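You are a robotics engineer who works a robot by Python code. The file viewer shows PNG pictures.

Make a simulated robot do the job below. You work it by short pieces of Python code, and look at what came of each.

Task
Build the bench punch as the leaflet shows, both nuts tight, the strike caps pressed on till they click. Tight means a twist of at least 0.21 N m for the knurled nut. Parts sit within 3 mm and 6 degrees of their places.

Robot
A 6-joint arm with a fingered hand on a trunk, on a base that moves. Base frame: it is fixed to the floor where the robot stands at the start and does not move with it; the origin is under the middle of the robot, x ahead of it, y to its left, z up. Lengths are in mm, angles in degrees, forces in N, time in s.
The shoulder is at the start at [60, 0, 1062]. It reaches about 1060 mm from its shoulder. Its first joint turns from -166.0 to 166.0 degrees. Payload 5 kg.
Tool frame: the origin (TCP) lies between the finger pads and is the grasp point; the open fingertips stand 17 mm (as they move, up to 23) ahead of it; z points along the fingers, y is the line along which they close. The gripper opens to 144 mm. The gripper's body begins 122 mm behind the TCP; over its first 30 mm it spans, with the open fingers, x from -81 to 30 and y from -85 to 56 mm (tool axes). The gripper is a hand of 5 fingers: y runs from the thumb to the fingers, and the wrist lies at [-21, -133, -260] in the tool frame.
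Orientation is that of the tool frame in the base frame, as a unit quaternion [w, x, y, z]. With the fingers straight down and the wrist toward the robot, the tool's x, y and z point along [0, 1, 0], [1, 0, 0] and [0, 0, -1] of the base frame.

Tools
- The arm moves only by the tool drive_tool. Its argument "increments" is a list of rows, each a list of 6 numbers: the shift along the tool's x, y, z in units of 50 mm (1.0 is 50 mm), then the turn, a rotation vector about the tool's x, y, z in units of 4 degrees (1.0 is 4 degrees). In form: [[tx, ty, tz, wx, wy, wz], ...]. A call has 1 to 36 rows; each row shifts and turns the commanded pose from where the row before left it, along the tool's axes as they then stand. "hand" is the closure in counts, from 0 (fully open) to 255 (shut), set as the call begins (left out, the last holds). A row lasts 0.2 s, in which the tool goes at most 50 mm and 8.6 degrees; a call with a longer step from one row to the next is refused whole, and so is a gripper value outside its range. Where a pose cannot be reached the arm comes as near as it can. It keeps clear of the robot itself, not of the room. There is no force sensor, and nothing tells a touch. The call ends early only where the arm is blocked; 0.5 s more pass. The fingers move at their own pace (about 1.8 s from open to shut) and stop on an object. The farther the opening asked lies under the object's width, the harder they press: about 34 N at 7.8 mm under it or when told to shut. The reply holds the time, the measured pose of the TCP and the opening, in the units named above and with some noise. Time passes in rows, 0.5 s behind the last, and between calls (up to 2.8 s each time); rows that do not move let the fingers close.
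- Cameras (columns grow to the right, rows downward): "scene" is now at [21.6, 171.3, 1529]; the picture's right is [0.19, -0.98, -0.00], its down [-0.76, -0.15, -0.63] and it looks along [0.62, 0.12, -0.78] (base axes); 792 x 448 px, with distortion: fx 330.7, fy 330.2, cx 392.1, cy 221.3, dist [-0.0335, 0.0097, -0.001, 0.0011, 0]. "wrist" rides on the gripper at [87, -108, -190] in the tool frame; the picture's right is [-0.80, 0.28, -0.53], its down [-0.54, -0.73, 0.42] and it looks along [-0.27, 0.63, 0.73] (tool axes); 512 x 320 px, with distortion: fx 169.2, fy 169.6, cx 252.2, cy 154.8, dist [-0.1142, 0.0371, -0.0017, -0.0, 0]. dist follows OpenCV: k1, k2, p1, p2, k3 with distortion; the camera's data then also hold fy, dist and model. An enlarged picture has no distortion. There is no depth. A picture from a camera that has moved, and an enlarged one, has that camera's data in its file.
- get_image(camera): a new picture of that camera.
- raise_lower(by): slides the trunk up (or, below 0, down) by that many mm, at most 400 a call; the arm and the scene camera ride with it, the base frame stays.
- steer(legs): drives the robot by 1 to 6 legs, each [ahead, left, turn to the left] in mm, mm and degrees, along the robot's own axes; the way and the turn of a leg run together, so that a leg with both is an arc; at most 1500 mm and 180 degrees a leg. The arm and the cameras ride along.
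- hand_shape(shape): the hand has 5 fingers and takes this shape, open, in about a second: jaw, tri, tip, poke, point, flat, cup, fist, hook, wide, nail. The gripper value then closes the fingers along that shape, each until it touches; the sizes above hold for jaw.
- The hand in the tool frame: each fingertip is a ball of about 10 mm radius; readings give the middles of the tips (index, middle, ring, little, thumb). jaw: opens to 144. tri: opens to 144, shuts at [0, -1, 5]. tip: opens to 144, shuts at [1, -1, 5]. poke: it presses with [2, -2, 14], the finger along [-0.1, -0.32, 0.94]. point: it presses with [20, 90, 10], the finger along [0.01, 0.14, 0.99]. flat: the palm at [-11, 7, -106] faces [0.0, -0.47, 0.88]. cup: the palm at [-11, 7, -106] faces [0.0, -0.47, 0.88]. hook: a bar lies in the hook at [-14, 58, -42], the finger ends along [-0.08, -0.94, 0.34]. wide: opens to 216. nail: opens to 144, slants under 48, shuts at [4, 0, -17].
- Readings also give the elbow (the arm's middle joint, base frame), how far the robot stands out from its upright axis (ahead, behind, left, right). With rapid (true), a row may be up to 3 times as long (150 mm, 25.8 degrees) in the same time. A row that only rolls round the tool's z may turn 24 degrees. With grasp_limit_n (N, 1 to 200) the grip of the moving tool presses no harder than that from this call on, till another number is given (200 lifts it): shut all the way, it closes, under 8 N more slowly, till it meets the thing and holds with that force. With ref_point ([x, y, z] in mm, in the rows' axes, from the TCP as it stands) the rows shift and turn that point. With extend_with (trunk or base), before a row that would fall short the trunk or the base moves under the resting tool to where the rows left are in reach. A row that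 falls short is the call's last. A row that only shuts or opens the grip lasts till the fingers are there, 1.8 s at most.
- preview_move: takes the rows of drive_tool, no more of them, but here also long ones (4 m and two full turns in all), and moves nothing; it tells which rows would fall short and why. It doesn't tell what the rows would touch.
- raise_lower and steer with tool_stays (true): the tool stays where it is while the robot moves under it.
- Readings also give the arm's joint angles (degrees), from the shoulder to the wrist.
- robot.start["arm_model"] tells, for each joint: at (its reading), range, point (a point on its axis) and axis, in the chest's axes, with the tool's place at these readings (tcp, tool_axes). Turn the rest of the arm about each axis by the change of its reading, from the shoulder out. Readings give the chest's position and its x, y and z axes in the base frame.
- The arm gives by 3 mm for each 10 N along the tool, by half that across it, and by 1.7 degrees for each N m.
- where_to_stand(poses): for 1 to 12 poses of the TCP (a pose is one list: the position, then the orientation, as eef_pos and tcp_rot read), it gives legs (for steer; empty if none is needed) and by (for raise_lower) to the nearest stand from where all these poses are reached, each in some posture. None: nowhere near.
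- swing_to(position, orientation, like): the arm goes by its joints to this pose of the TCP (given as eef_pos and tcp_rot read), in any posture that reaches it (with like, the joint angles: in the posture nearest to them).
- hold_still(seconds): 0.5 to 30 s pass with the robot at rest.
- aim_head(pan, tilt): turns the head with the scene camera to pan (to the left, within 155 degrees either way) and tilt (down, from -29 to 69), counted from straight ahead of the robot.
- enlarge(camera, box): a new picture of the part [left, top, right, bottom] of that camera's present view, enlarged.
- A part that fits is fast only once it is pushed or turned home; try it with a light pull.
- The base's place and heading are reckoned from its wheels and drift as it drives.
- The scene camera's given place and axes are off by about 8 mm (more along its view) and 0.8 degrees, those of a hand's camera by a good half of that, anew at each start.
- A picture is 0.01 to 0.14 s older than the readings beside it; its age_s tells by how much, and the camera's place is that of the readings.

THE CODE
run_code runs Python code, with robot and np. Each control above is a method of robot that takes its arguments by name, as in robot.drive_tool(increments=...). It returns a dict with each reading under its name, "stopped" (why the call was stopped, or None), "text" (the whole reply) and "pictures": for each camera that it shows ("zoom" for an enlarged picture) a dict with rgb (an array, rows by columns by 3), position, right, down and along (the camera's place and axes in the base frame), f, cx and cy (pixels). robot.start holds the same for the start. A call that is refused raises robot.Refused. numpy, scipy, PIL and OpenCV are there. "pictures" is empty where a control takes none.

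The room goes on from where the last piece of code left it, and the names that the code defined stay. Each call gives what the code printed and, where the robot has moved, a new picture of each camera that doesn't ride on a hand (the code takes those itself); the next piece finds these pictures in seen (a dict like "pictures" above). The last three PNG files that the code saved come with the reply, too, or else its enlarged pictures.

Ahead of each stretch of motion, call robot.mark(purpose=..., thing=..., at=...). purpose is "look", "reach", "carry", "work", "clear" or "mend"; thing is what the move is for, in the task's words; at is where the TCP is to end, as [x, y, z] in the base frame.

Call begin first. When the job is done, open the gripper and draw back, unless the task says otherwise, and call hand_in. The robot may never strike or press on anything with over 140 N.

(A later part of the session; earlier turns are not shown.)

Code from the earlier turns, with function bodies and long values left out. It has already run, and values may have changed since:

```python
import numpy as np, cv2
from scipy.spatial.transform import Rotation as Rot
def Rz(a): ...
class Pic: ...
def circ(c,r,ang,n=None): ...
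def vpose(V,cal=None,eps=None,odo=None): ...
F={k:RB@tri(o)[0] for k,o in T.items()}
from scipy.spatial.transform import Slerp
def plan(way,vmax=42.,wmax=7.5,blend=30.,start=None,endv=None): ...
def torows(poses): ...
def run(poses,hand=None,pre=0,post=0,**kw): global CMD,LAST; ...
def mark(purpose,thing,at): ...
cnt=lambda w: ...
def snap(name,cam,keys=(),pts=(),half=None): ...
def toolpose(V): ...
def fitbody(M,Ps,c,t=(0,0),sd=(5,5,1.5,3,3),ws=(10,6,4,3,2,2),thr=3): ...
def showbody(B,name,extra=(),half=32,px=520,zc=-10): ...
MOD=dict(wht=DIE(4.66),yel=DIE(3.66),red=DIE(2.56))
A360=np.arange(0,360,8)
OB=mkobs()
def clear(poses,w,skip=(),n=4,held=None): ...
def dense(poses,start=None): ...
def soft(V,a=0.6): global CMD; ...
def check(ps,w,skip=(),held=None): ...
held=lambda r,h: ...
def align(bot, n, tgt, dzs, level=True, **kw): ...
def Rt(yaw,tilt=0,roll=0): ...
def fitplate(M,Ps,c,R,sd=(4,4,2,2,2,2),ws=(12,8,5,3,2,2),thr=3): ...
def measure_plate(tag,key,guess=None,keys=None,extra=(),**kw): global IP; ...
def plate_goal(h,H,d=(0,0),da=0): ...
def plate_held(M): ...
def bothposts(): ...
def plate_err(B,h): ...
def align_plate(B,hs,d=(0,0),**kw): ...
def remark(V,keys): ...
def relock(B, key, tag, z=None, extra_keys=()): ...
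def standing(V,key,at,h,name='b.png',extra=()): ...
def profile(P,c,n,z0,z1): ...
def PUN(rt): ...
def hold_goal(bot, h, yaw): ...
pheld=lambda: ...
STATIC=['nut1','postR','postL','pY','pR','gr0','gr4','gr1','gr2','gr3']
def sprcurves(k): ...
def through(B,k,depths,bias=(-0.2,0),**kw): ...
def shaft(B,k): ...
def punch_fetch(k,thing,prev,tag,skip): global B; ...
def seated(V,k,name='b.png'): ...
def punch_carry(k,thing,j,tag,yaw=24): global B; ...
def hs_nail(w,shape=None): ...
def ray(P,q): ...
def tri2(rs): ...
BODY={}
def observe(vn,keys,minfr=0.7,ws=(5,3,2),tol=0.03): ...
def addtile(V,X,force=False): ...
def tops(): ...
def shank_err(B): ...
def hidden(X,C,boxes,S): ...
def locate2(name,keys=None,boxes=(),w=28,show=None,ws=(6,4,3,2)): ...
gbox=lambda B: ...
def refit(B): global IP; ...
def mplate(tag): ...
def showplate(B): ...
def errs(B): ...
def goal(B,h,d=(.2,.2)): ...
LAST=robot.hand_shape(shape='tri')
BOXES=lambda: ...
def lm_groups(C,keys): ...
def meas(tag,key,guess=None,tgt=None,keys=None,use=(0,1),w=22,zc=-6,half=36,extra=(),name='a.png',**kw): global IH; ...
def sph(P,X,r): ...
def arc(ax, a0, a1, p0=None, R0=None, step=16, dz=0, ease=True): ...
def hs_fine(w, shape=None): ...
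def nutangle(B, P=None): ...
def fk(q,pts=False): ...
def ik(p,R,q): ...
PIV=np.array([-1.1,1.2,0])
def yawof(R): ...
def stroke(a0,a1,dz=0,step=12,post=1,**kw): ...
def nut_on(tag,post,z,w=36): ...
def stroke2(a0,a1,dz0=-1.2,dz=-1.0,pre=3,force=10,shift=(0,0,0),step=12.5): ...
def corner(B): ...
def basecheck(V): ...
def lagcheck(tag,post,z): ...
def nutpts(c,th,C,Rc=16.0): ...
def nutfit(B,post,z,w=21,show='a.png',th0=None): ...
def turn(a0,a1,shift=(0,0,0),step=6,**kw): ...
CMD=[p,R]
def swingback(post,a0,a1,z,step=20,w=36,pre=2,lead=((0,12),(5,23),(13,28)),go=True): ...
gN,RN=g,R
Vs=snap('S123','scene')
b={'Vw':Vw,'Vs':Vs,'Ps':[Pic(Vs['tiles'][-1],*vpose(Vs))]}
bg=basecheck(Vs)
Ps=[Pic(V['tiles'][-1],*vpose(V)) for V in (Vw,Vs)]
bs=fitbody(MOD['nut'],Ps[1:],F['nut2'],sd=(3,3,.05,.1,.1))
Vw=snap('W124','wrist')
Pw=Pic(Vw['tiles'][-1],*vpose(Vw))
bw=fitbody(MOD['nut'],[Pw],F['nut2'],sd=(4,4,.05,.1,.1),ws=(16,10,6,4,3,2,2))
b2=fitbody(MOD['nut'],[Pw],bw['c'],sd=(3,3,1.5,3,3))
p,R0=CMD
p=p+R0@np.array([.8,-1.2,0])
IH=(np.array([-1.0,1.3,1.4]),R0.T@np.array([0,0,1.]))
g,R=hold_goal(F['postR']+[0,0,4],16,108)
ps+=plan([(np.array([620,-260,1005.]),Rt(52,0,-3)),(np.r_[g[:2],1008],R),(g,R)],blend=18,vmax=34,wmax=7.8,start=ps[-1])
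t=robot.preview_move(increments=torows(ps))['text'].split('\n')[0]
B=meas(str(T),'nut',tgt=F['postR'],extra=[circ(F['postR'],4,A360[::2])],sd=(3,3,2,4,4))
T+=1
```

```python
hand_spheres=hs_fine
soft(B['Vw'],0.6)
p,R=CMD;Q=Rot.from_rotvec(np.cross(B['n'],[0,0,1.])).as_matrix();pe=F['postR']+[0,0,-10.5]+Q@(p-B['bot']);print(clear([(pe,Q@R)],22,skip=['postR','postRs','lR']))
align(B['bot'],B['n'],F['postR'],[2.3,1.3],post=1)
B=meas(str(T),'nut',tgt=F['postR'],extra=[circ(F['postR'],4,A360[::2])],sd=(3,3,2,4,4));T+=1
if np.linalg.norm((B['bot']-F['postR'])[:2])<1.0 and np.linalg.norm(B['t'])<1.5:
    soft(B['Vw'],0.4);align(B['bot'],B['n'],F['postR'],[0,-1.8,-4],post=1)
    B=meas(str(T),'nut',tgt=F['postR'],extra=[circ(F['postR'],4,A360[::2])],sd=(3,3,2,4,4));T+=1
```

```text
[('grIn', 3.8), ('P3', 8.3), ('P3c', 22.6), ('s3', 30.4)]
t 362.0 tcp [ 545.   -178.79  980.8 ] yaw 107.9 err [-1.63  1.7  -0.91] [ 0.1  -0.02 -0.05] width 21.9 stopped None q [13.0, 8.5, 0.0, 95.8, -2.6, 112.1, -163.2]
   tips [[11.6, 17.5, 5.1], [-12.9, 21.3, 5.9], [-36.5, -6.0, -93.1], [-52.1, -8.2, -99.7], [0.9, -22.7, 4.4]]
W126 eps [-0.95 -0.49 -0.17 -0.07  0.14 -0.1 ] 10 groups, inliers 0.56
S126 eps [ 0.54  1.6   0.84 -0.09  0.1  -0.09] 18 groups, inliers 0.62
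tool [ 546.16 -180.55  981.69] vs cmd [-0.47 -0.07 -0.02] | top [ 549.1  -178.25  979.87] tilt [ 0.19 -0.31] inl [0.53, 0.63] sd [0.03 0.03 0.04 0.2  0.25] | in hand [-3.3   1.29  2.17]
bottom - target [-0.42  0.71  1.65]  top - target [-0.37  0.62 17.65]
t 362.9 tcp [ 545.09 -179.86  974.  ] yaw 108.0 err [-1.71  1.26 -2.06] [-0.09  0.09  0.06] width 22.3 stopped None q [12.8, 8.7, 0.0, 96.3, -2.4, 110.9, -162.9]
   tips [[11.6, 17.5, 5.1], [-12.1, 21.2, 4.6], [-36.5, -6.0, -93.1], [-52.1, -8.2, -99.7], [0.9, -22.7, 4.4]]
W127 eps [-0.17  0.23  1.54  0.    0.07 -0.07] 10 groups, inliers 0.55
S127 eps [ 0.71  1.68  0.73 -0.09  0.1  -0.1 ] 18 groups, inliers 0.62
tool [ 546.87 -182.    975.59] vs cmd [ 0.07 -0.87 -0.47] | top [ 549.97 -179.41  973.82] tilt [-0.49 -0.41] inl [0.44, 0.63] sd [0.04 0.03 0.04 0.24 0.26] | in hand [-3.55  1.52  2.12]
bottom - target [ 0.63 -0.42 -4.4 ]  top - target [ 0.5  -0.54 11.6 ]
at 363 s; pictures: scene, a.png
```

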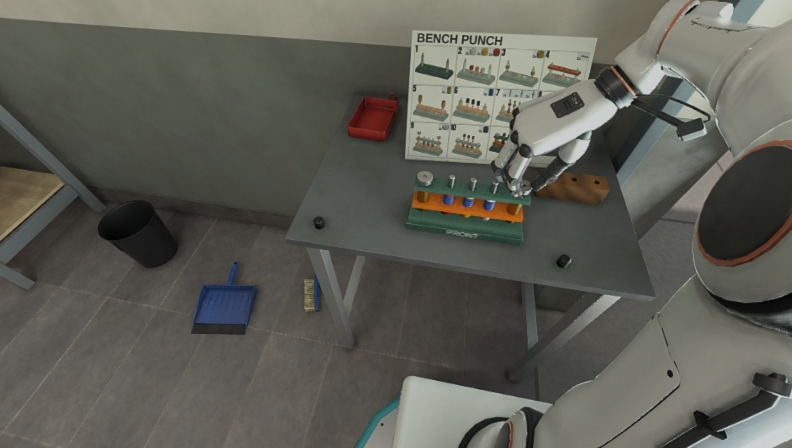

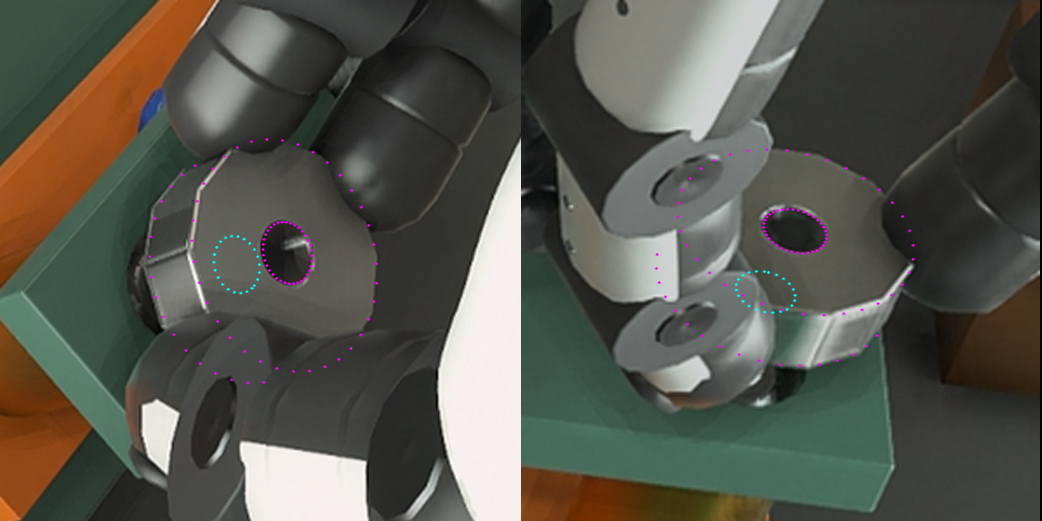

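```python
align(B['bot'],B['n'],F['postR']+[.3,-.25,0],[-6.8,-9,-10.6,-11.7],level=False,post=1)
B=meas(str(T),'nut',tgt=F['postR'],extra=[circ(F['postR'],4,A360[::2])],sd=(3,3,2,4,4));T+=1;A0=nutfit(B,'postR',B['c'][2],show='b.png');print(LAST['text'].split('\n')[8])
```

```text
t 364.0 tcp [ 544.84 -180.75  969.4 ] yaw 108.0 err [-1.64  0.21  0.64] [0.38 0.16 0.08] width 22.1 stopped None q [13.1, 8.9, 0.0, 97.0, -1.7, 110.3, -163.3]
   tips [[11.6, 17.5, 5.1], [-12.1, 21.2, 4.6], [-36.5, -6.0, -93.1], [-52.1, -8.2, -99.7], [-0.2, -22.7, 4.0]]
W128 eps [-0.45 -0.58  0.39 -0.07  0.09 -0.03] 9 groups, inliers 0.56
S128 eps [ 0.42  1.61  1.12 -0.09  0.1  -0.1 ] 18 groups, inliers 0.55
tool [ 546.01 -181.72  970.7 ] vs cmd [-0.46 -0.76  1.93] | top [ 549.57 -179.09  968.5 ] tilt [-0.11  0.17] inl [0.52, 0.63] sd [0.03 0.03 0.04 0.22 0.24] | in hand [-3.94  1.41  2.62]
bottom - target [ 0.12 -0.27 -9.72]  top - target [ 0.1  -0.22  6.28]
  nut angle 16.8 z 968.84 r 16.11 [(np.float64(16.8), 96.0, 167), (np.float64(17.3), 94.0, 169), (np.float64(15.6), 93.0, 167), (np.float64(28.5), 71.0, 166)]
joints allow a turn about the tool's z of: [90.0, -10.0]
at 364 s; pictures: scene, a.png, b.png
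```

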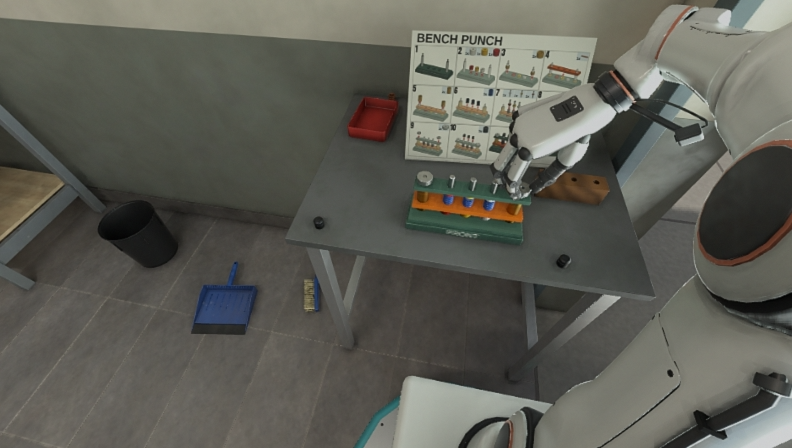

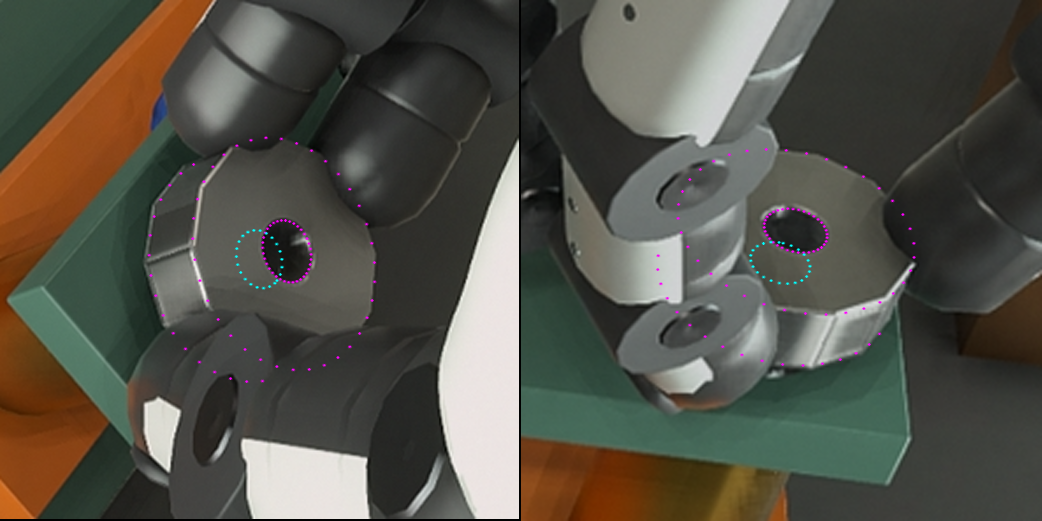

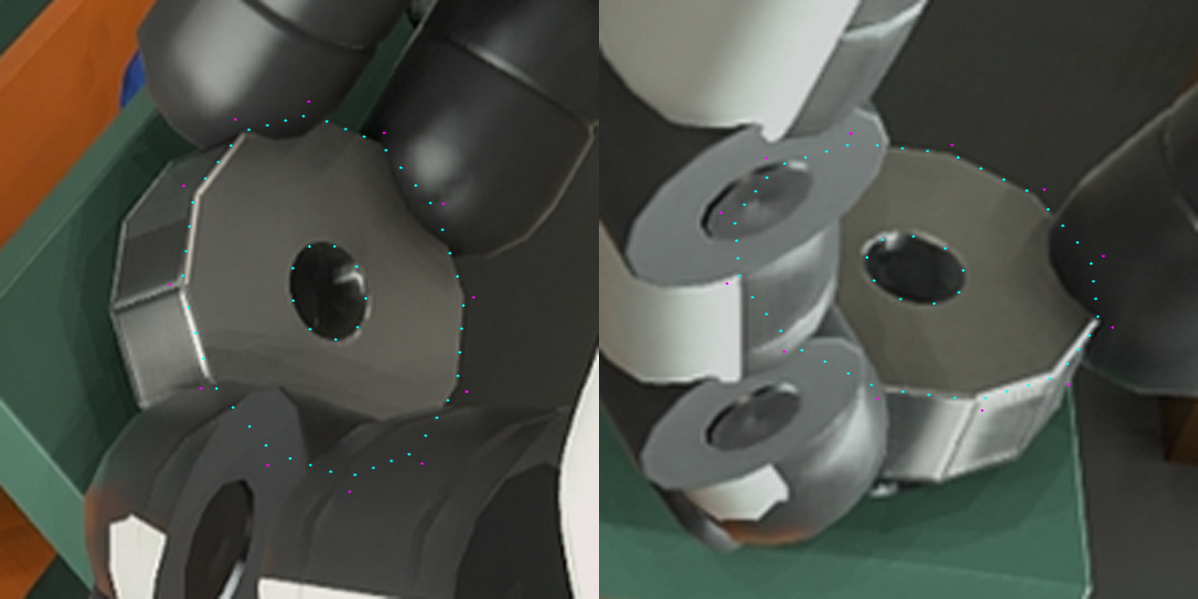

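```python
for z in (966,996):
    q=np.array([-14,-15,0,122,-54,64,54.]);out=[]
    for yaw in range(-40,-241,-10):
        R=Rt(yaw);q,e=ik(np.r_[F['postR'][:2],z]-R@PIV,R,q)
        if yaw<=-140: out.append((yaw,np.round(q[4:]).tolist()))
    print(z,out)
def first_stroke(a1):
    p,R=CMD;piv=np.array([-3.4,1.4,4.]);c=p+R@piv;ps=[]
    for i in range(1,7): Q=Rz(-8.3*i)@R;ps.append((c-Q@piv+[0,0,-.03*i],Q))
    R1=ps[-1][1];y1=yawof(R1);sl=Slerp([0,1],Rot.from_matrix([R1,Rt(y1)]))
    for i in range(1,8):
        Q=Rz(-8.2*i)@sl(i/7).as_matrix();pv=piv+np.array([1.6,0,0])*i/7;ps.append((c-Q@pv+[0,0,-.2-.03*i],Q))
    y2=yawof(ps[-1][1]);ax=ps[-1][0]+ps[-1][1]@pv
    ps+=arc(ax,y2,a1+8,*ps[-1],step=12.5,dz=-.3,ease=False);ps+=arc(ax,a1+8,a1,*ps[-1],ease=False);return ps
ps=first_stroke(-210);print(len(ps),clear(dense(ps),22,skip=['postR','postRs','lR'],n=5),robot.preview_move(increments=torows(ps))['text'])
```

```text
966 [(-140, [-72.0, 141.0, 97.0]), (-150, [-71.0, 146.0, 100.0]), (-160, [-71.0, 151.0, 104.0]), (-170, [-68.0, 154.0, 110.0]), (-180, [-64.0, 155.0, 118.0]), (-190, [-57.0, 154.0, 127.0]), (-200, [-49.0, 150.0, 139.0]), (-210, [-40.0, 144.0, 151.0]), (-220, [-31.0, 138.0, 163.0]), (-230, [-23.0, 131.0, 175.0]), (-240, [-15.0, 124.0, 186.0])]
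996 [(-140, [-78.0, 149.0, 89.0]), (-150, [-80.0, 156.0, 91.0]), (-160, [-82.0, 164.0, 93.0]), (-170, [-83.0, 170.0, 95.0]), (-180, [-80.0, 172.0, 102.0]), (-190, [-70.0, 168.0, 115.0]), (-200, [-59.0, 161.0, 130.0]), (-210, [-47.0, 153.0, 145.0]), (-220, [-37.0, 146.0, 159.0]), (-230, [-27.0, 138.0, 172.0]), (-240, [-18.0, 130.0, 184.0])]
31 [('P3', 1.6), ('grIn', 2.0), ('P3c', 17.5), ('s3', 25.3), ('P2', 40.1)] every row is in reach
fingertips at the last pose, as now bent (base frame): [[549.0, 95.0, 962.0], [547.0, 119.0, 962.0], [574.0, 142.0, 1060.0], [577.0, 158.0, 1067.0], [591.0, 107.0, 963.0]]
at 364 s; pictures: scene
```

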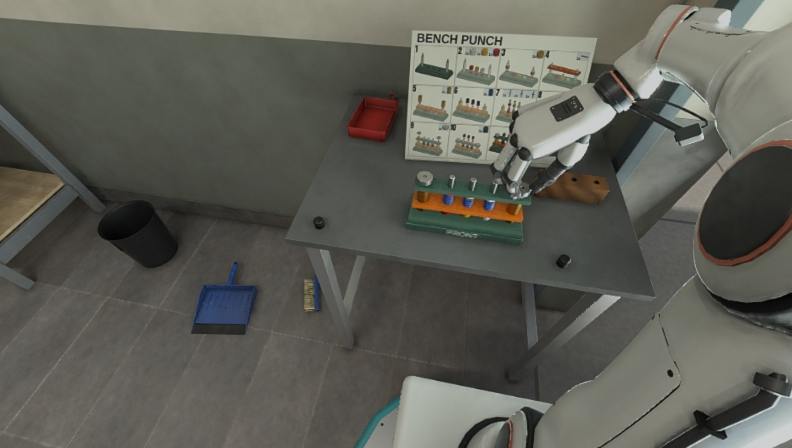

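```python
off=np.array([-.4,-.6,1.9])
print([(round(yawof(Q)),clear([(q+off,Q)],22,skip=['postR','postRs','lR','grIn'],n=1)[0][1]) for q,Q in ps])
```

```text
[(100, 9.9), (91, 10.1), (83, 9.5), (75, 7.5), (66, 5.0), (58, 3.4), (50, 4.2), (42, 6.9), (34, 10.9), (25, 15.8), (17, 20.4), (9, 23.5), (1, 26.9), (-11, 31.8), (-23, 30.5), (-35, 24.8), (-47, 18.7), (-59, 13.0), (-71, 8.4), (-83, 5.7), (-95, 5.9), (-107, 9.2), (-119, 14.2), (-130, 20.1), (-142, 26.3), (-154, 32.1), (-166, 35.5), (-178, 31.0), (170, 26.6), (158, 22.1), (150, 17.9)]
at 364 s; pictures: none, as the robot has not moved
```

```python
mark('work','second knurled nut',ps[-1][0]);run(ps[:13],post=1)
B=lagcheck(str(T),'postR',968.0);T+=1;A1=nutfit(B,'postR',968.0);print('expected',(A0-107.2)%30,basecheck(B['Vs']))
```

```text
t 367.1 tcp [ 547.46 -175.12  969.  ] yaw 1.0 err [-0.78  1.58  0.28] [ 0.02 -0.26  0.31] width 20.8 stopped None q [0.7, -20.1, 0.0, 126.6, -9.3, 42.1, -13.4]
   tips [[12.3, 18.8, 5.9], [-11.8, 21.9, 4.6], [-36.5, -6.0, -93.1], [-52.1, -8.2, -99.7], [0.0, -22.6, 4.2]]
W129 eps [-0.41  1.1  -0.15  0.03  0.03 -0.1 ] 17 groups, inliers 0.47
S129 eps [ 0.03  1.42  0.55 -0.01  0.06 -0.15] 17 groups, inliers 0.62
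tool [ 547.06 -175.21  969.96] vs cmd [-1.19  1.49  1.24] | top [ 548.98 -178.98  968.16] tilt [-0.32  0.16] inl [0.63, 0.29] sd [0.09 0.06 0.13 0.18 0.19] | in hand [-3.8   1.86  1.82]
bottom - target [ -0.4   -0.15 -10.06]  top - target [-0.49 -0.1   5.94]
  corner [(np.float64(29.9), np.float64(0.07)), (np.float64(26.2), np.float64(0.1))] yaw 0.9 corner in hand 29.0 base shift by cameras [-0.01  0.06 -0.15]
  nut angle 29.2 z 968.32 r 16.15 [(np.float64(29.2), 81.0, 130), (np.float64(29.2), 81.0, 130), (np.float64(29.2), 79.0, 129), (np.float64(9.2), 52.0, 125)]
expected 29.645241237151026 (array([-0.06, -0.07, -0.  ]), np.float64(-89.17), [(331, 0.64), (429, 0.64), (453, 0.61), (377, 0.58)])
at 367 s; pictures: scene, a.png
```

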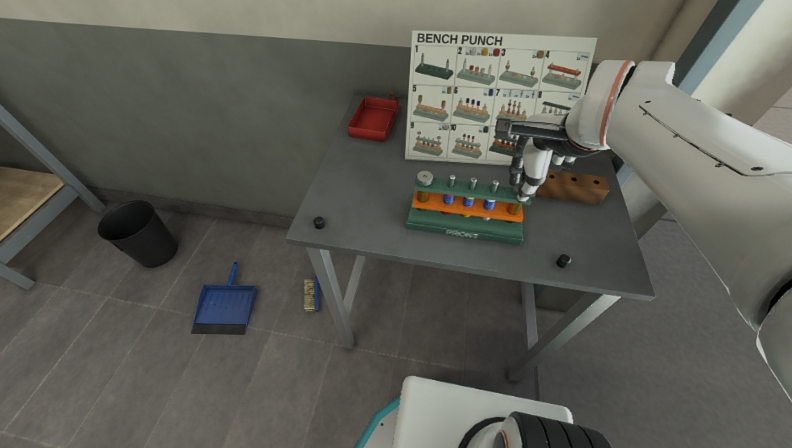

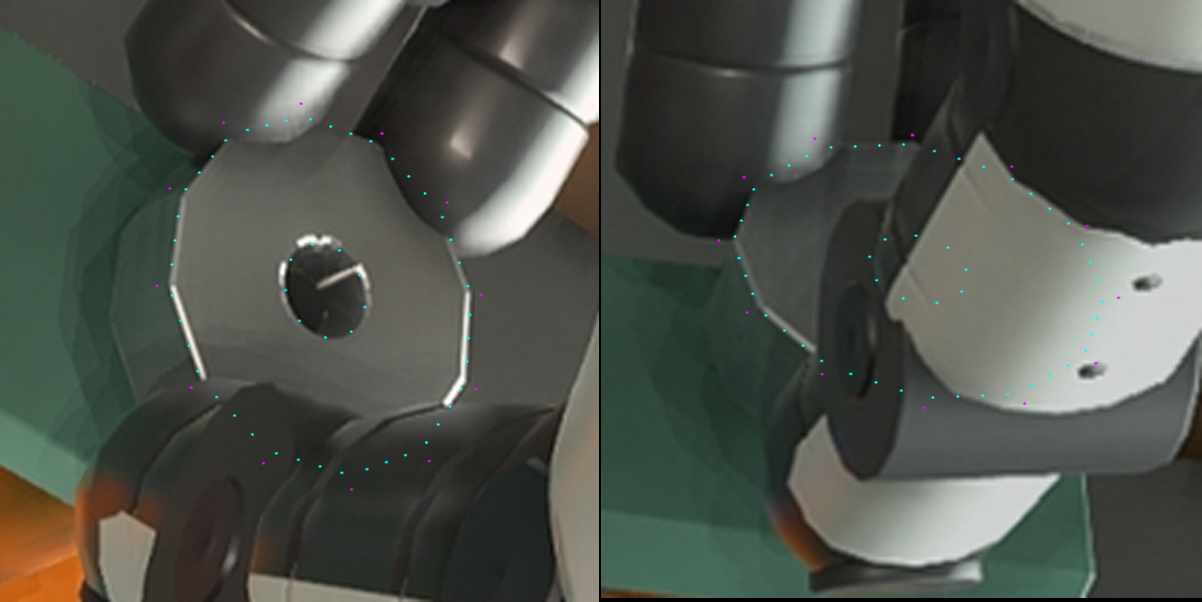

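```python
p,R=CMD;p1=p+R@np.array([1.2,0,0]);ax=p1+R@np.array([-3.3,1.6,0])
def mk(step):
    ps=[(p1,R)];ps=arc(ax,1,-7,p1,R,ease=False);ps+=arc(ax,-7,-202,*ps[-1],step=step,dz=-.3,ease=False);ps+=arc(ax,-202,-210,*ps[-1],ease=False);return ps
ps=mk(12.5);t=robot.preview_move(increments=torows(ps))['text'].split('\n')[0];print(t);assert t.startswith('every')
mark('work','second knurled nut',ps[-1][0])
try: run(ps,post=1)
except robot.Refused as e: print(e);run(mk(8.5),post=1)
B=lagcheck(str(T),'postR',967.4);T+=1;A1=nutfit(B,'postR',967.4);print('expected',(29.2-211)%30);print(LAST['text'])
```

```text
every row is in reach
t 371.1 tcp [ 547.56 -180.98  969.  ] yaw 149.5 err [-2.03  1.45  0.58] [-0.36  0.02 -0.21] width 20.0 stopped None q [3.3, 22.4, 0.0, 79.3, -40.7, 144.8, 151.4]
   tips [[12.3, 18.8, 5.9], [-13.6, 22.0, 5.4], [-36.5, -6.0, -93.1], [-52.1, -8.2, -99.7], [0.8, -21.7, 4.6]]
W130 eps [-0.76 -1.37 -0.6   0.01 -0.01  0.05] 5 groups, inliers 0.60
S130 eps [ 0.15  1.24  0.47 -0.01  0.06 -0.15] 17 groups, inliers 0.61
tool [ 549.08 -182.89  969.25] vs cmd [-0.51 -0.45  0.83] | top [ 549.04 -179.59  967.74] tilt [0.13 0.07] inl [0.49, 0.29] sd [0.03 0.03 0.05 0.21 0.18] | in hand [-2.83  1.71  1.49]
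bottom - target [ -0.47  -0.73 -10.48]  top - target [-0.44 -0.71  5.52]
  corner [(np.float64(27.7), np.float64(0.05)), (np.float64(2.2), np.float64(0.07))] yaw 149.6 corner in hand 28.1 base shift by cameras [-0.01  0.06 -0.15]
  nut angle 27.0 z 967.67 r 15.93 [(np.float64(27.0), 55.0, 93), (np.float64(26.0), 53.0, 93), (np.float64(24.9), 47.0, 87), (np.float64(29.5), 43.0, 91)]
expected 28.19999999999999
time_s: 371.1
eef_pos: [567.2, 104.2, 969.0]
tcp_rot: [-0.001, -0.696, 0.718, -0.003]
width: 20.0
shape: tri
fingertips: [[12.3, 18.8, 5.9], [-13.6, 22.0, 5.4], [-36.5, -6.0, -93.1], [-52.1, -8.2, -99.7], [0.8, -21.7, 4.6]]
joint angles: [3.3, 22.4, 0.0, 79.3, -40.7, 144.8, 151.4]
elbow: [332.7, -53.1, 1274.5]
joints allow a turn about the tool's z of: [10.0, -320.0]
trunk travel left (down, up): [-371.0, 219.0]
robot x, y, heading: [125.3, -158.3, 28.8]
stands out: [706.0, 319.0, 319.0, 319.0]
chest position: [125.4, -156.4, 963.1]
chest axes: [[0.8755, 0.4832, -0.0007], [-0.4832, 0.8755, -0.0001], [0.0006, 0.0004, 1.0]]
head pan, tilt: [11.0, 51.0]
at 371 s; pictures: scene, a.png
```

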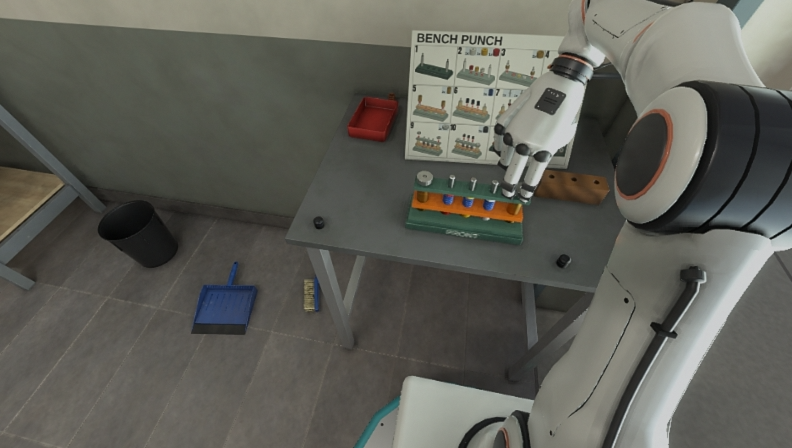

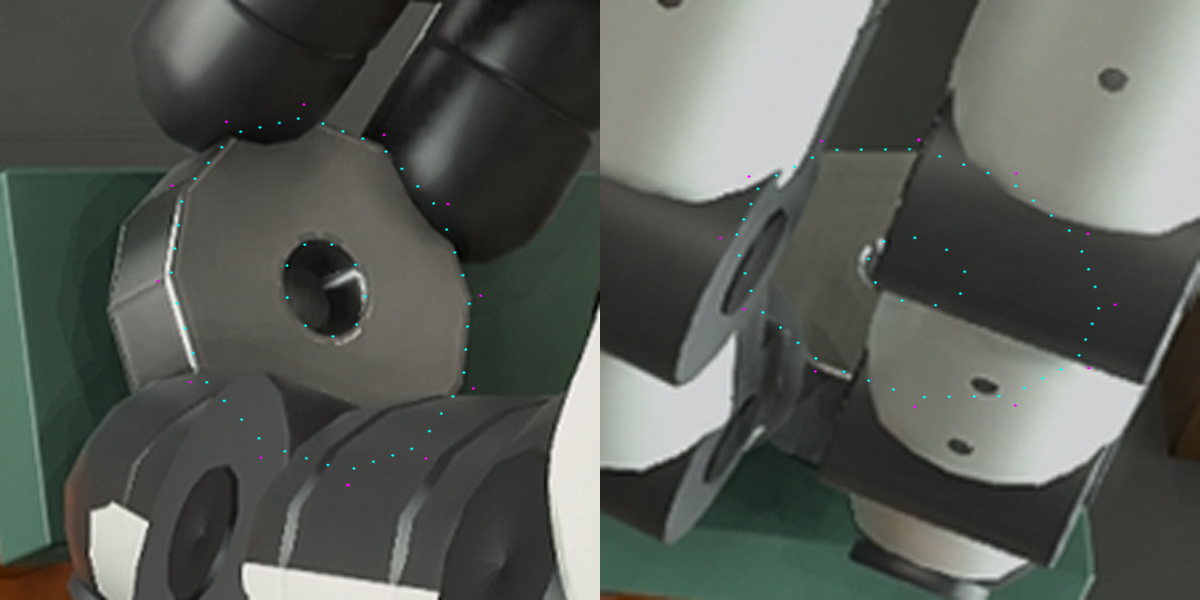

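```python
def swingR(a0,a1,z,w=33,hover=9):
    p,R=CMD;roll=lambda Q,a:Q@Rz(-a);c=F['postR'][:2];Re=Rt(a1);pe=np.r_[c,z]-Re@PIV
    ps=[(np.r_[(p[:2]+c)/2,p[2]+4],roll(R,2)),(np.r_[c,974.],roll(R,10))]
    def rolls(fr,to):
        q,Q=ps[-1];d=to-fr;N=int(np.ceil(abs(d)/20+.3));wt=np.ones(N);wt[0]=wt[-1]=.85
        return [(q,roll(Q,d*x)) for x in np.cumsum(wt)/wt.sum()]
    ps+=rolls(a0+10,-150);Q=ps[-1][1]
    ps+=[(np.r_[c,h],roll(Q,8.4*i)) for i,h in ((1,982),(2,991),(3,996))]
    ps+=rolls(-150+25.2,a1-9)
    ps+=[(np.r_[pe[:2],991],roll(Re,-2)),(pe+[0,0,hover+2],Re),(pe+[0,0,hover],Re)]
    t=robot.preview_move(increments=torows(ps))['text'].split('\n')[0];cl=clear(dense(ps),w,skip=['postR','postRs','lR','grIn'],n=2);print(len(ps),cl,t)
    assert t.startswith('every') and cl[0][1]>4
    mark('reach','second knurled nut',pe);run(ps,hand=cnt(w),pre=2,post=1);return pe,Re
soft(B['Vw'],0.5)
pe,Re=swingR(-210,90,969.2)
B=nut_on(str(T),'postR',967.5,w=33);T+=1;A0=nutfit(B,'postR',967.5,w=33);print(clear([(pe,Re)],33,skip=['postR','postRs','lR']))
```

```text
22 [('P3', 11.5), ('P3c', 24.2)] every row is in reach
t 377.6 tcp [ 547.19 -177.7   976.2 ] yaw 90.3 err [-1.19  2.37 -2.  ] [-0.06 -0.22  0.26] width 31.3 stopped None q [13.8, 6.9, 0.0, 98.5, 3.6, 103.3, -142.6]
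   tips [[11.6, 25.7, 5.4], [-12.3, 26.9, 5.3], [-35.9, -10.0, -77.9], [-50.6, -11.4, -87.8], [0.7, -27.4, 5.0]]
W131 eps [-0.53 -1.29  1.85  0.   -0.05 -0.12] 17 groups, inliers 0.55
S131 eps [-0.07  1.52  0.47 -0.03  0.04 -0.14] 18 groups, inliers 0.56
tool [ 547.98 -179.66  977.57] vs cmd [-0.39  0.42 -0.63] | top [ 549.34 -179.16  967.04] tilt [-0.15 -0.  ] inl [0.61, 0.75] sd [0.04 0.02 0.04 0.17 0.18] | in hand [-1.31  0.49 10.54]
bottom - target [ -0.09  -0.29 -11.18]  top - target [-0.13 -0.29  4.82]
height from scene alone 2.07 [0.74] corner [(np.float64(25.0), np.float64(0.06)), (np.float64(23.8), np.float64(0.09))]
  nut angle 24.3 z 967.32 r 16.16 [(np.float64(24.3), 140.0, 221), (np.float64(25.6), 139.0, 219), (np.float64(25.5), 138.0, 219), (np.float64(27.6), 130.0, 226)]
[('grIn', 4.0), ('P3', 5.5), ('P3c', 20.5), ('s3', 28.3)]
at 378 s; pictures: scene, a.png
```

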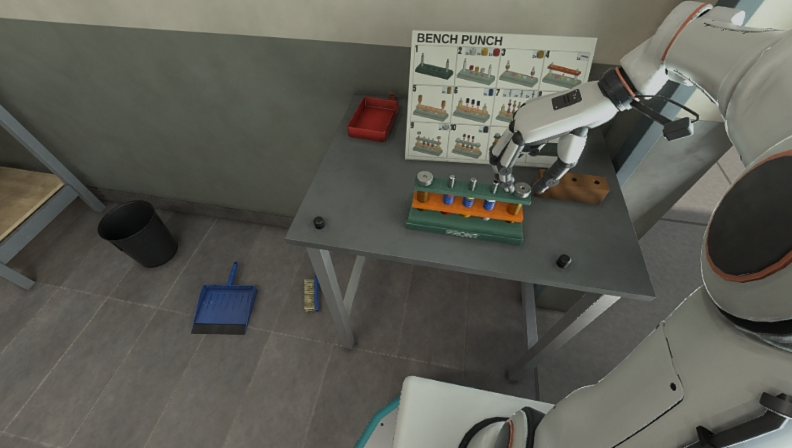

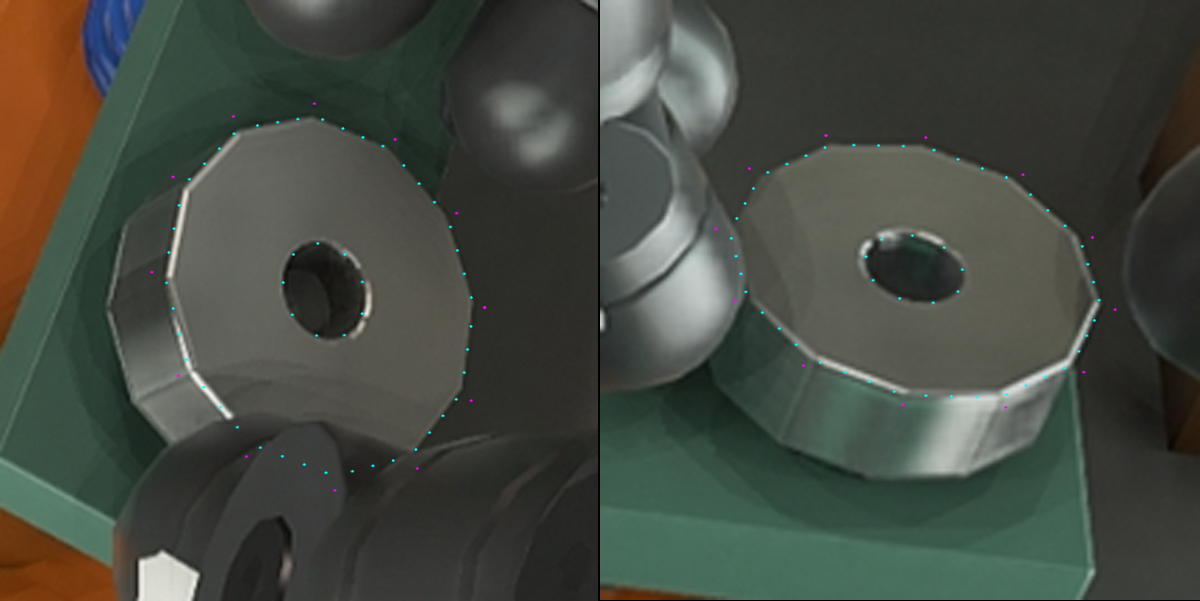

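```python
def drop_on(B,zin=1.6):
    soft(B['Vw'],1.0);p,R=CMD;d=IH[0]-np.array([-1.2,1.5,zin]);q=p+R@d
    mark('reach','second knurled nut',q);run([(q+[0,0,4],R),(q+[0,0,.8],R),(q,R)])
def stroke3(a0,a1,dz=-1.0,force=10,pre=4,step=12.5):
    p,R=CMD;ax=p+R@PIV
    ps=[(p,R)]*pre+arc(ax,a0,a0-8,p,R,ease=False);ps+=arc(ax,a0-8,a1+8,*ps[-1],step=step,dz=dz,ease=False);ps+=arc(ax,a1+8,a1,*ps[-1],ease=False)
    t=robot.preview_move(increments=torows(ps))['text'].split('\n')[0];assert t.startswith('every'),t
    mark('work','second knurled nut',ps[-1][0]);return run(ps,post=1,hand=255,grasp_limit_n=force)
drop_on(B);stroke3(90,-210)
B=lagcheck(str(T),'postR',966.2);T+=1;A1=nutfit(B,'postR',966.2);print('expected',(A0-300)%30)
```

```text
t 378.4 tcp [ 547.84 -178.18  967.7 ] yaw 90.1 err [-0.3   2.49 -0.94] [ 0.05 -0.   -0.01] width 31.3 stopped None q [13.9, 7.3, 0.0, 99.2, 4.3, 102.2, -142.7]
   tips [[11.6, 25.7, 5.4], [-12.3, 26.9, 5.3], [-35.9, -10.0, -77.9], [-50.6, -11.4, -87.8], [0.7, -27.4, 5.0]]
t 385.6 tcp [ 549.52 -178.86  967.7 ] yaw 150.0 err [-0.21  2.15  0.06] [-0.06  0.4  -0.13] width 20.9 stopped None q [3.2, 22.8, 0.0, 79.0, -40.9, 145.2, 150.4]
   tips [[11.9, 22.0, 5.8], [-13.8, 19.7, 5.2], [-36.0, -7.2, -93.5], [-52.4, -8.0, -100.7], [0.7, -22.3, 4.2]]
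W132 eps [ 0.48 -0.23  0.43  0.08 -0.05  0.01] 5 groups, inliers 0.61
S132 eps [ 0.38  1.67  0.37 -0.06  0.07 -0.13] 17 groups, inliers 0.67
tool [ 551.07 -181.06  967.97] vs cmd [ 1.35 -0.04  0.33] | top [ 549.02 -178.72  965.34] tilt [ 0.14 -0.16] inl [0.54, 0.14] sd [0.03 0.04 0.05 0.22 0.19] | in hand [-1.01  2.93  2.63]
bottom - target [ -0.49   0.2  -12.88]  top - target [-0.46  0.16  3.12]
  corner [(np.float64(26.2), np.float64(0.05)), (np.float64(7.6), np.float64(0.12))] yaw 150.3 corner in hand 25.9 base shift by cameras [-0.06  0.07 -0.13]
  nut angle 24.0 z 966.27 r 15.90 [(np.float64(24.0), 47.0, 91), (np.float64(1.6), 46.0, 97), (np.float64(19.9), 41.0, 91), (np.float64(28.5), 38.0, 97)]
expected 24.26711186186708
at 386 s; pictures: scene, a.png
```

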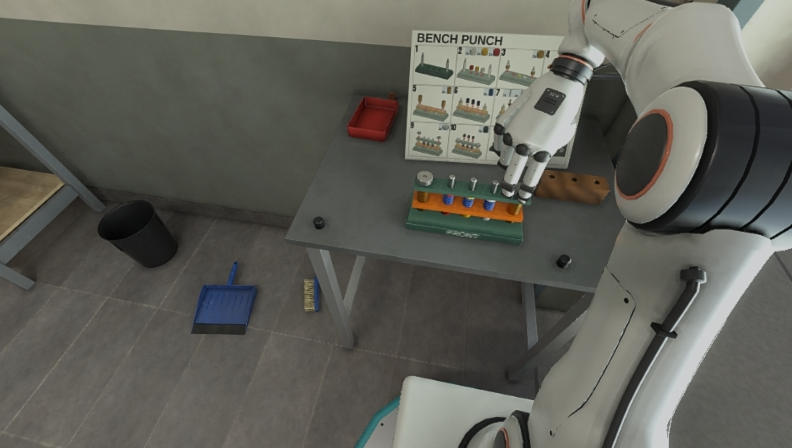

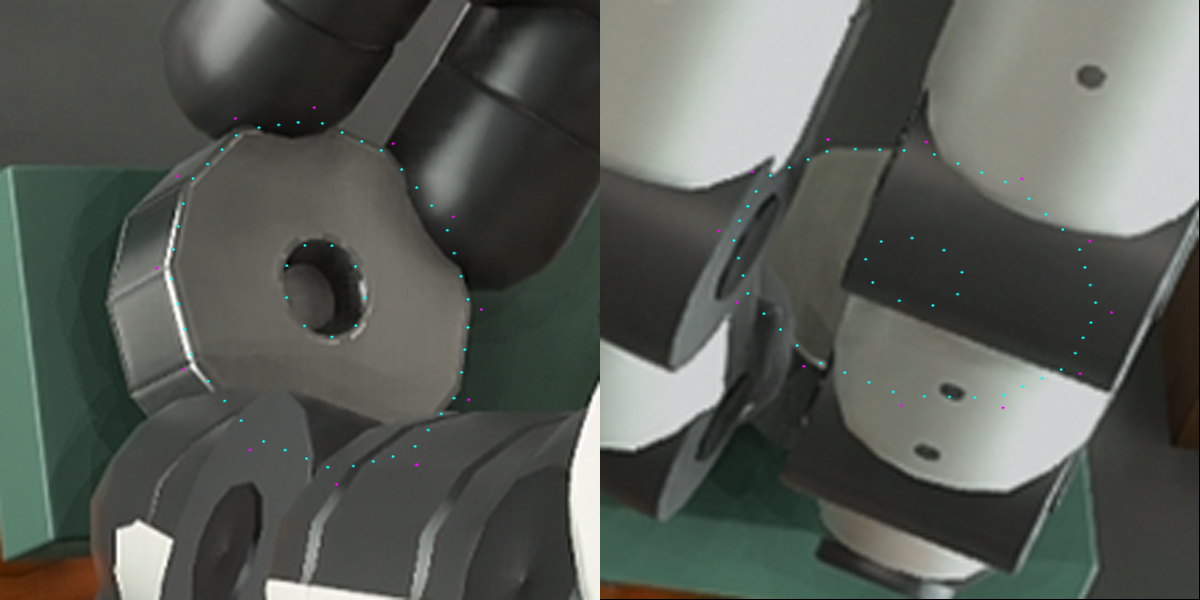

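```python
pe,Re=swingR(-210,90,968.2)
B=nut_on(str(T),'postR',966.2,w=33);T+=1;A0=nutfit(B,'postR',966.2,w=33,show='b.png')
print(B['c'][2])
if B['c'][2]>965.75 and np.abs(IH[0][:2]-[-1.2,1.5]).max()<3.5:
    drop_on(B,1.5);stroke3(90,-210,dz=-.9)
    B=lagcheck(str(T),'postR',965.2);T+=1;A1=nutfit(B,'postR',965.2);print('expected',(A0-300)%30)
```

```text
22 [('P3', 10.9), ('P3c', 22.4)] every row is in reach
t 392.2 tcp [ 547.34 -178.47  977.1 ] yaw 90.1 err [-1.04  1.61 -0.1 ] [0.2  0.3  0.12] width 33.3 stopped None q [13.9, 7.3, 0.0, 97.9, 3.2, 104.2, -142.5]
   tips [[13.4, 25.3, 6.0], [-13.4, 25.3, 5.8], [-35.0, -10.1, -79.1], [-50.7, -10.6, -87.5], [-0.6, -28.3, 4.1]]
W133 eps [-0.42  0.63 -1.06 -0.    0.04 -0.12] 17 groups, inliers 0.56
S133 eps [-0.2   1.38  0.64 -0.02  0.05 -0.14] 18 groups, inliers 0.55
tool [ 547.83 -180.08  978.29] vs cmd [-0.55  0.    1.09] | top [ 549.23 -179.1   966.16] tilt [-0.16 -0.08] inl [0.6, 0.72] sd [0.04 0.02 0.04 0.17 0.17] | in hand [-1.47  0.96 12.12]
bottom - target [ -0.2   -0.19 -12.06]  top - target [-0.25 -0.22  3.94]
height from scene alone 1.02 [0.72] corner [(np.float64(23.8), np.float64(0.07)), (np.float64(24.5), np.float64(0.12))]
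  nut angle 24.3 z 966.11 r 16.15 [(np.float64(24.3), 145.0, 218), (np.float64(24.4), 143.0, 218), (np.float64(24.3), 139.0, 217), (np.float64(1.9), 82.0, 224)]
966.1581702682818
t 393.2 tcp [ 548.41 -179.63  965.8 ] yaw 89.9 err [ 0.38  0.97 -1.86] [ 0.08 -0.03 -0.08] width 33.3 stopped None q [14.0, 7.8, 0.0, 98.9, 4.1, 102.6, -142.6]
   tips [[13.4, 25.3, 6.0], [-13.4, 25.3, 5.8], [-35.0, -10.1, -79.1], [-50.7, -10.6, -87.5], [-0.6, -28.3, 4.1]]
t 400.2 tcp [ 549.85 -178.25  966.  ] yaw 149.8 err [ 0.23  2.7  -0.76] [-0.06  0.36 -0.13] width 22.5 stopped None q [3.1, 23.1, 0.0, 78.8, -41.1, 145.4, 150.8]
   tips [[12.3, 20.8, 6.5], [-12.7, 19.4, 6.5], [-35.5, -5.3, -92.8], [-51.7, -6.6, -100.3], [0.2, -22.5, 3.6]]
W134 eps [ 0.28 -0.86  1.73 -0.08 -0.03  0.04] 5 groups, inliers 0.61
S134 eps [ 0.1   1.7   0.65 -0.05  0.07 -0.15] 17 groups, inliers 0.64
tool [ 550.92 -180.95  967.3 ] vs cmd [1.29 0.   0.54] | top [ 548.85 -179.19  964.79] tilt [ 0.01 -0.12] inl [0.51, 0.19] sd [0.03 0.03 0.05 0.22 0.2 ] | in hand [-0.51  2.66  2.53]
bottom - target [ -0.63  -0.28 -13.44]  top - target [-0.62 -0.31  2.56]
  corner [(np.float64(25.7), np.float64(0.11)), (np.float64(5.9), np.float64(0.12))] yaw 149.9 corner in hand 25.8 base shift by cameras [-0.05  0.07 -0.15]
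  nut angle 24.5 z 965.41 r 15.96 [(np.float64(24.5), 50.0, 91), (np.float64(22.9), 45.0, 91), (np.float64(27.9), 39.0, 97), (np.float64(2.4), 37.0, 95)]
expected 24.339929782035142
at 400 s; pictures: scene, b.png, a.png
```

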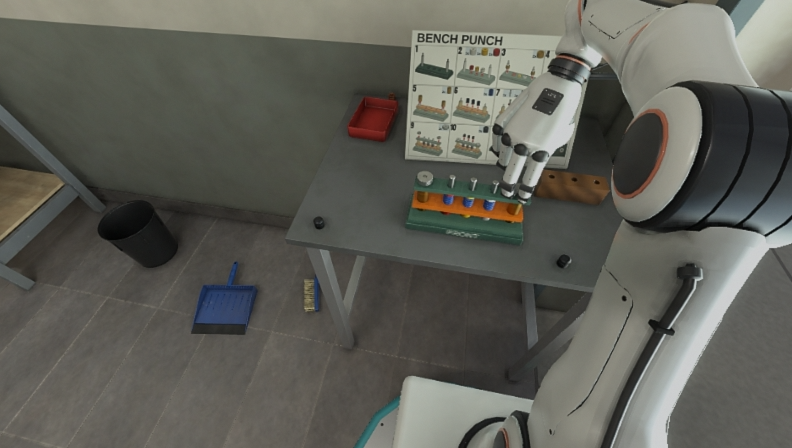

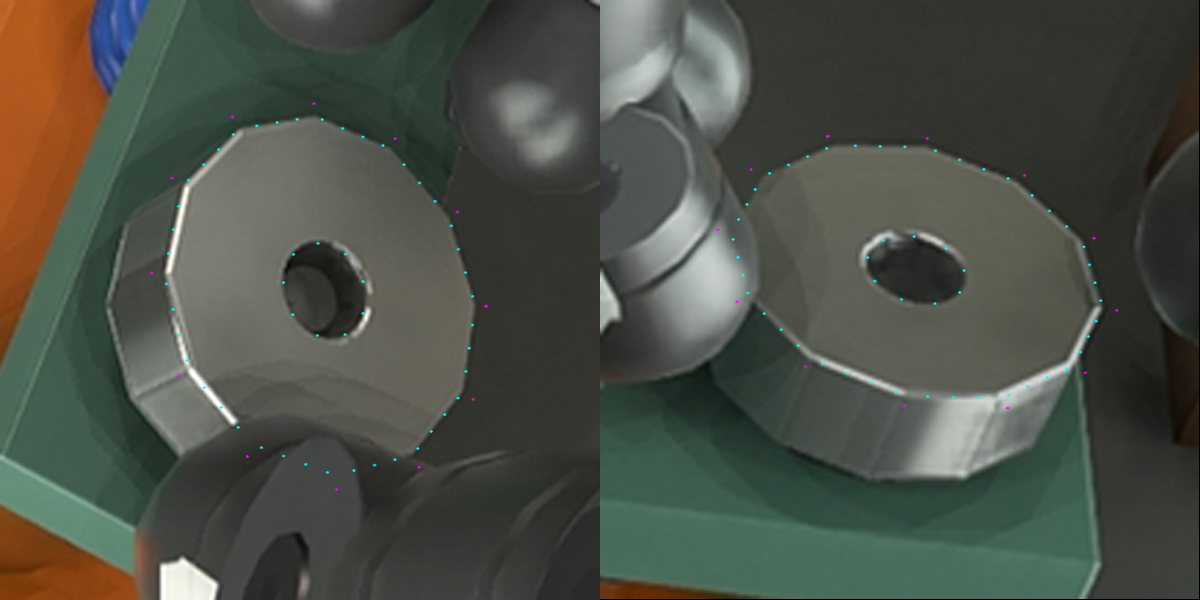

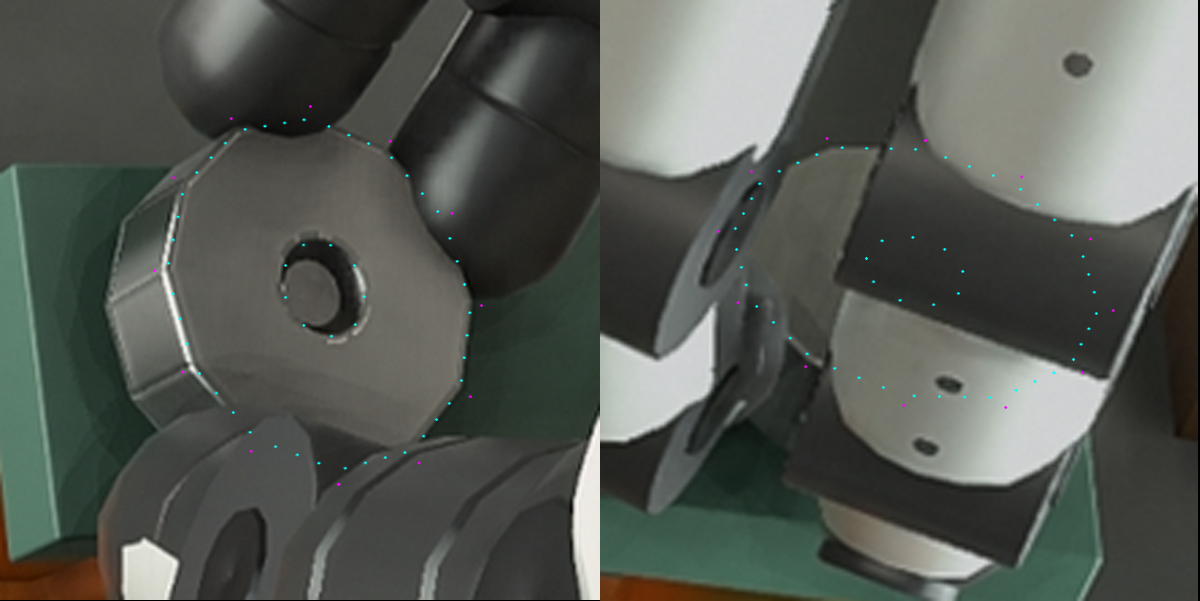

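```python
pe,Re=swingR(-210,90,967.2)
B=nut_on(str(T),'postR',965.1,w=33);T+=1;A0=nutfit(B,'postR',965.1,w=33,show='b.png')
assert np.abs(IH[0][:2]-[-1.2,1.5]).max()<3.5
drop_on(B,1.5);stroke3(90,-115,dz=-.3);YW=-115
B=lagcheck(str(T),'postR',964.4);T+=1;A1=nutfit(B,'postR',964.4);print('expected',(A0-205)%30,basecheck(B['Vs']))
```

```text
22 [('P3', 10.4), ('P3c', 21.7)] every row is in reach
t 406.8 tcp [ 548.86 -178.39  976.6 ] yaw 90.0 err [0.49 1.69 0.4 ] [-0.06 -0.22  0.01] width 32.3 stopped None q [13.8, 7.0, 0.0, 98.4, 3.7, 103.2, -142.4]
   tips [[12.3, 26.4, 6.6], [-12.9, 26.5, 5.9], [-35.2, -10.2, -78.7], [-50.5, -11.5, -89.0], [-0.3, -28.6, 3.5]]
W135 eps [-0.74  0.17 -0.14 -0.06 -0.04 -0.1 ] 17 groups, inliers 0.57
S135 eps [-0.19  1.41  0.71 -0.04  0.05 -0.14] 18 groups, inliers 0.59
tool [ 548.57 -180.7   977.04] vs cmd [ 0.2  -0.62  0.84] | top [ 549.35 -179.19  965.01] tilt [-0.17  0.02] inl [0.5, 0.74] sd [0.04 0.02 0.04 0.17 0.18] | in hand [-0.73  1.5  12.04]
bottom - target [ -0.08  -0.32 -13.22]  top - target [-0.12 -0.31  2.78]
height from scene alone 0.04 [0.69] corner [(np.float64(24.2), np.float64(0.08)), (np.float64(24.9), np.float64(0.12))]
  nut angle 24.6 z 965.04 r 16.10 [(np.float64(24.6), 135.0, 218), (np.float64(24.6), 135.0, 220), (np.float64(24.6), 135.0, 218), (np.float64(27.4), 114.0, 227)]
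t 407.7 tcp [ 548.03 -179.08  965.5 ] yaw 89.7 err [-0.11  1.61 -1.  ] [-0.01 -0.03 -0.2 ] width 33.2 stopped None q [13.9, 7.2, 0.0, 99.6, 4.7, 101.6, -142.4]
   tips [[12.3, 26.4, 6.6], [-12.6, 25.4, 4.7], [-35.2, -10.2, -78.7], [-50.5, -11.5, -89.0], [-0.3, -28.6, 3.5]]
t 413.2 tcp [ 550.51 -178.5   965.8 ] yaw -114.9 err [-0.24  0.37 -0.4 ] [-0.4   0.08  0.23] width 21.2 stopped None q [-16.7, 11.9, 0.0, 94.0, -70.7, 124.3, 89.9]
   tips [[12.9, 19.0, 5.9], [-12.3, 23.0, 6.2], [-36.1, -6.7, -92.6], [-53.3, -7.2, -100.3], [-1.4, -22.3, 3.8]]
W136 eps [-1.22 -0.16  0.78  0.11 -0.02  0.24] 13 groups, inliers 0.27
S136 eps [ 0.64  1.94  0.97 -0.11  0.12 -0.1 ] 18 groups, inliers 0.61
tool [ 551.52 -177.83  966.94] vs cmd [0.77 1.04 0.74] | top [ 548.32 -178.89  965.56] tilt [-0.04  0.06] inl [0.48, 0.3] sd [0.03 0.03 0.05 0.18 0.21] | in hand [-2.46  2.29  1.4 ]
bottom - target [ -1.14  -0.03 -12.66]  top - target [-1.15 -0.01  3.34]
  corner [(np.float64(8.1), np.float64(0.09)), (np.float64(9.4), np.float64(0.1))] yaw -114.8 corner in hand 2.9 base shift by cameras [-0.11  0.12 -0.1 ]
  nut angle 6.1 z 965.20 r 16.06 [(np.float64(6.1), 92.0, 157), (np.float64(7.4), 92.0, 154), (np.float64(10.7), 88.0, 151), (np.float64(22.2), 62.0, 153)]
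expected 29.613018057429855 (array([-0.24, -0.12,  0.  ]), np.float64(-89.28), [(331, 0.64), (420, 0.65), (440, 0.64), (353, 0.62)])
at 413 s; pictures: scene, b.png, a.png
```

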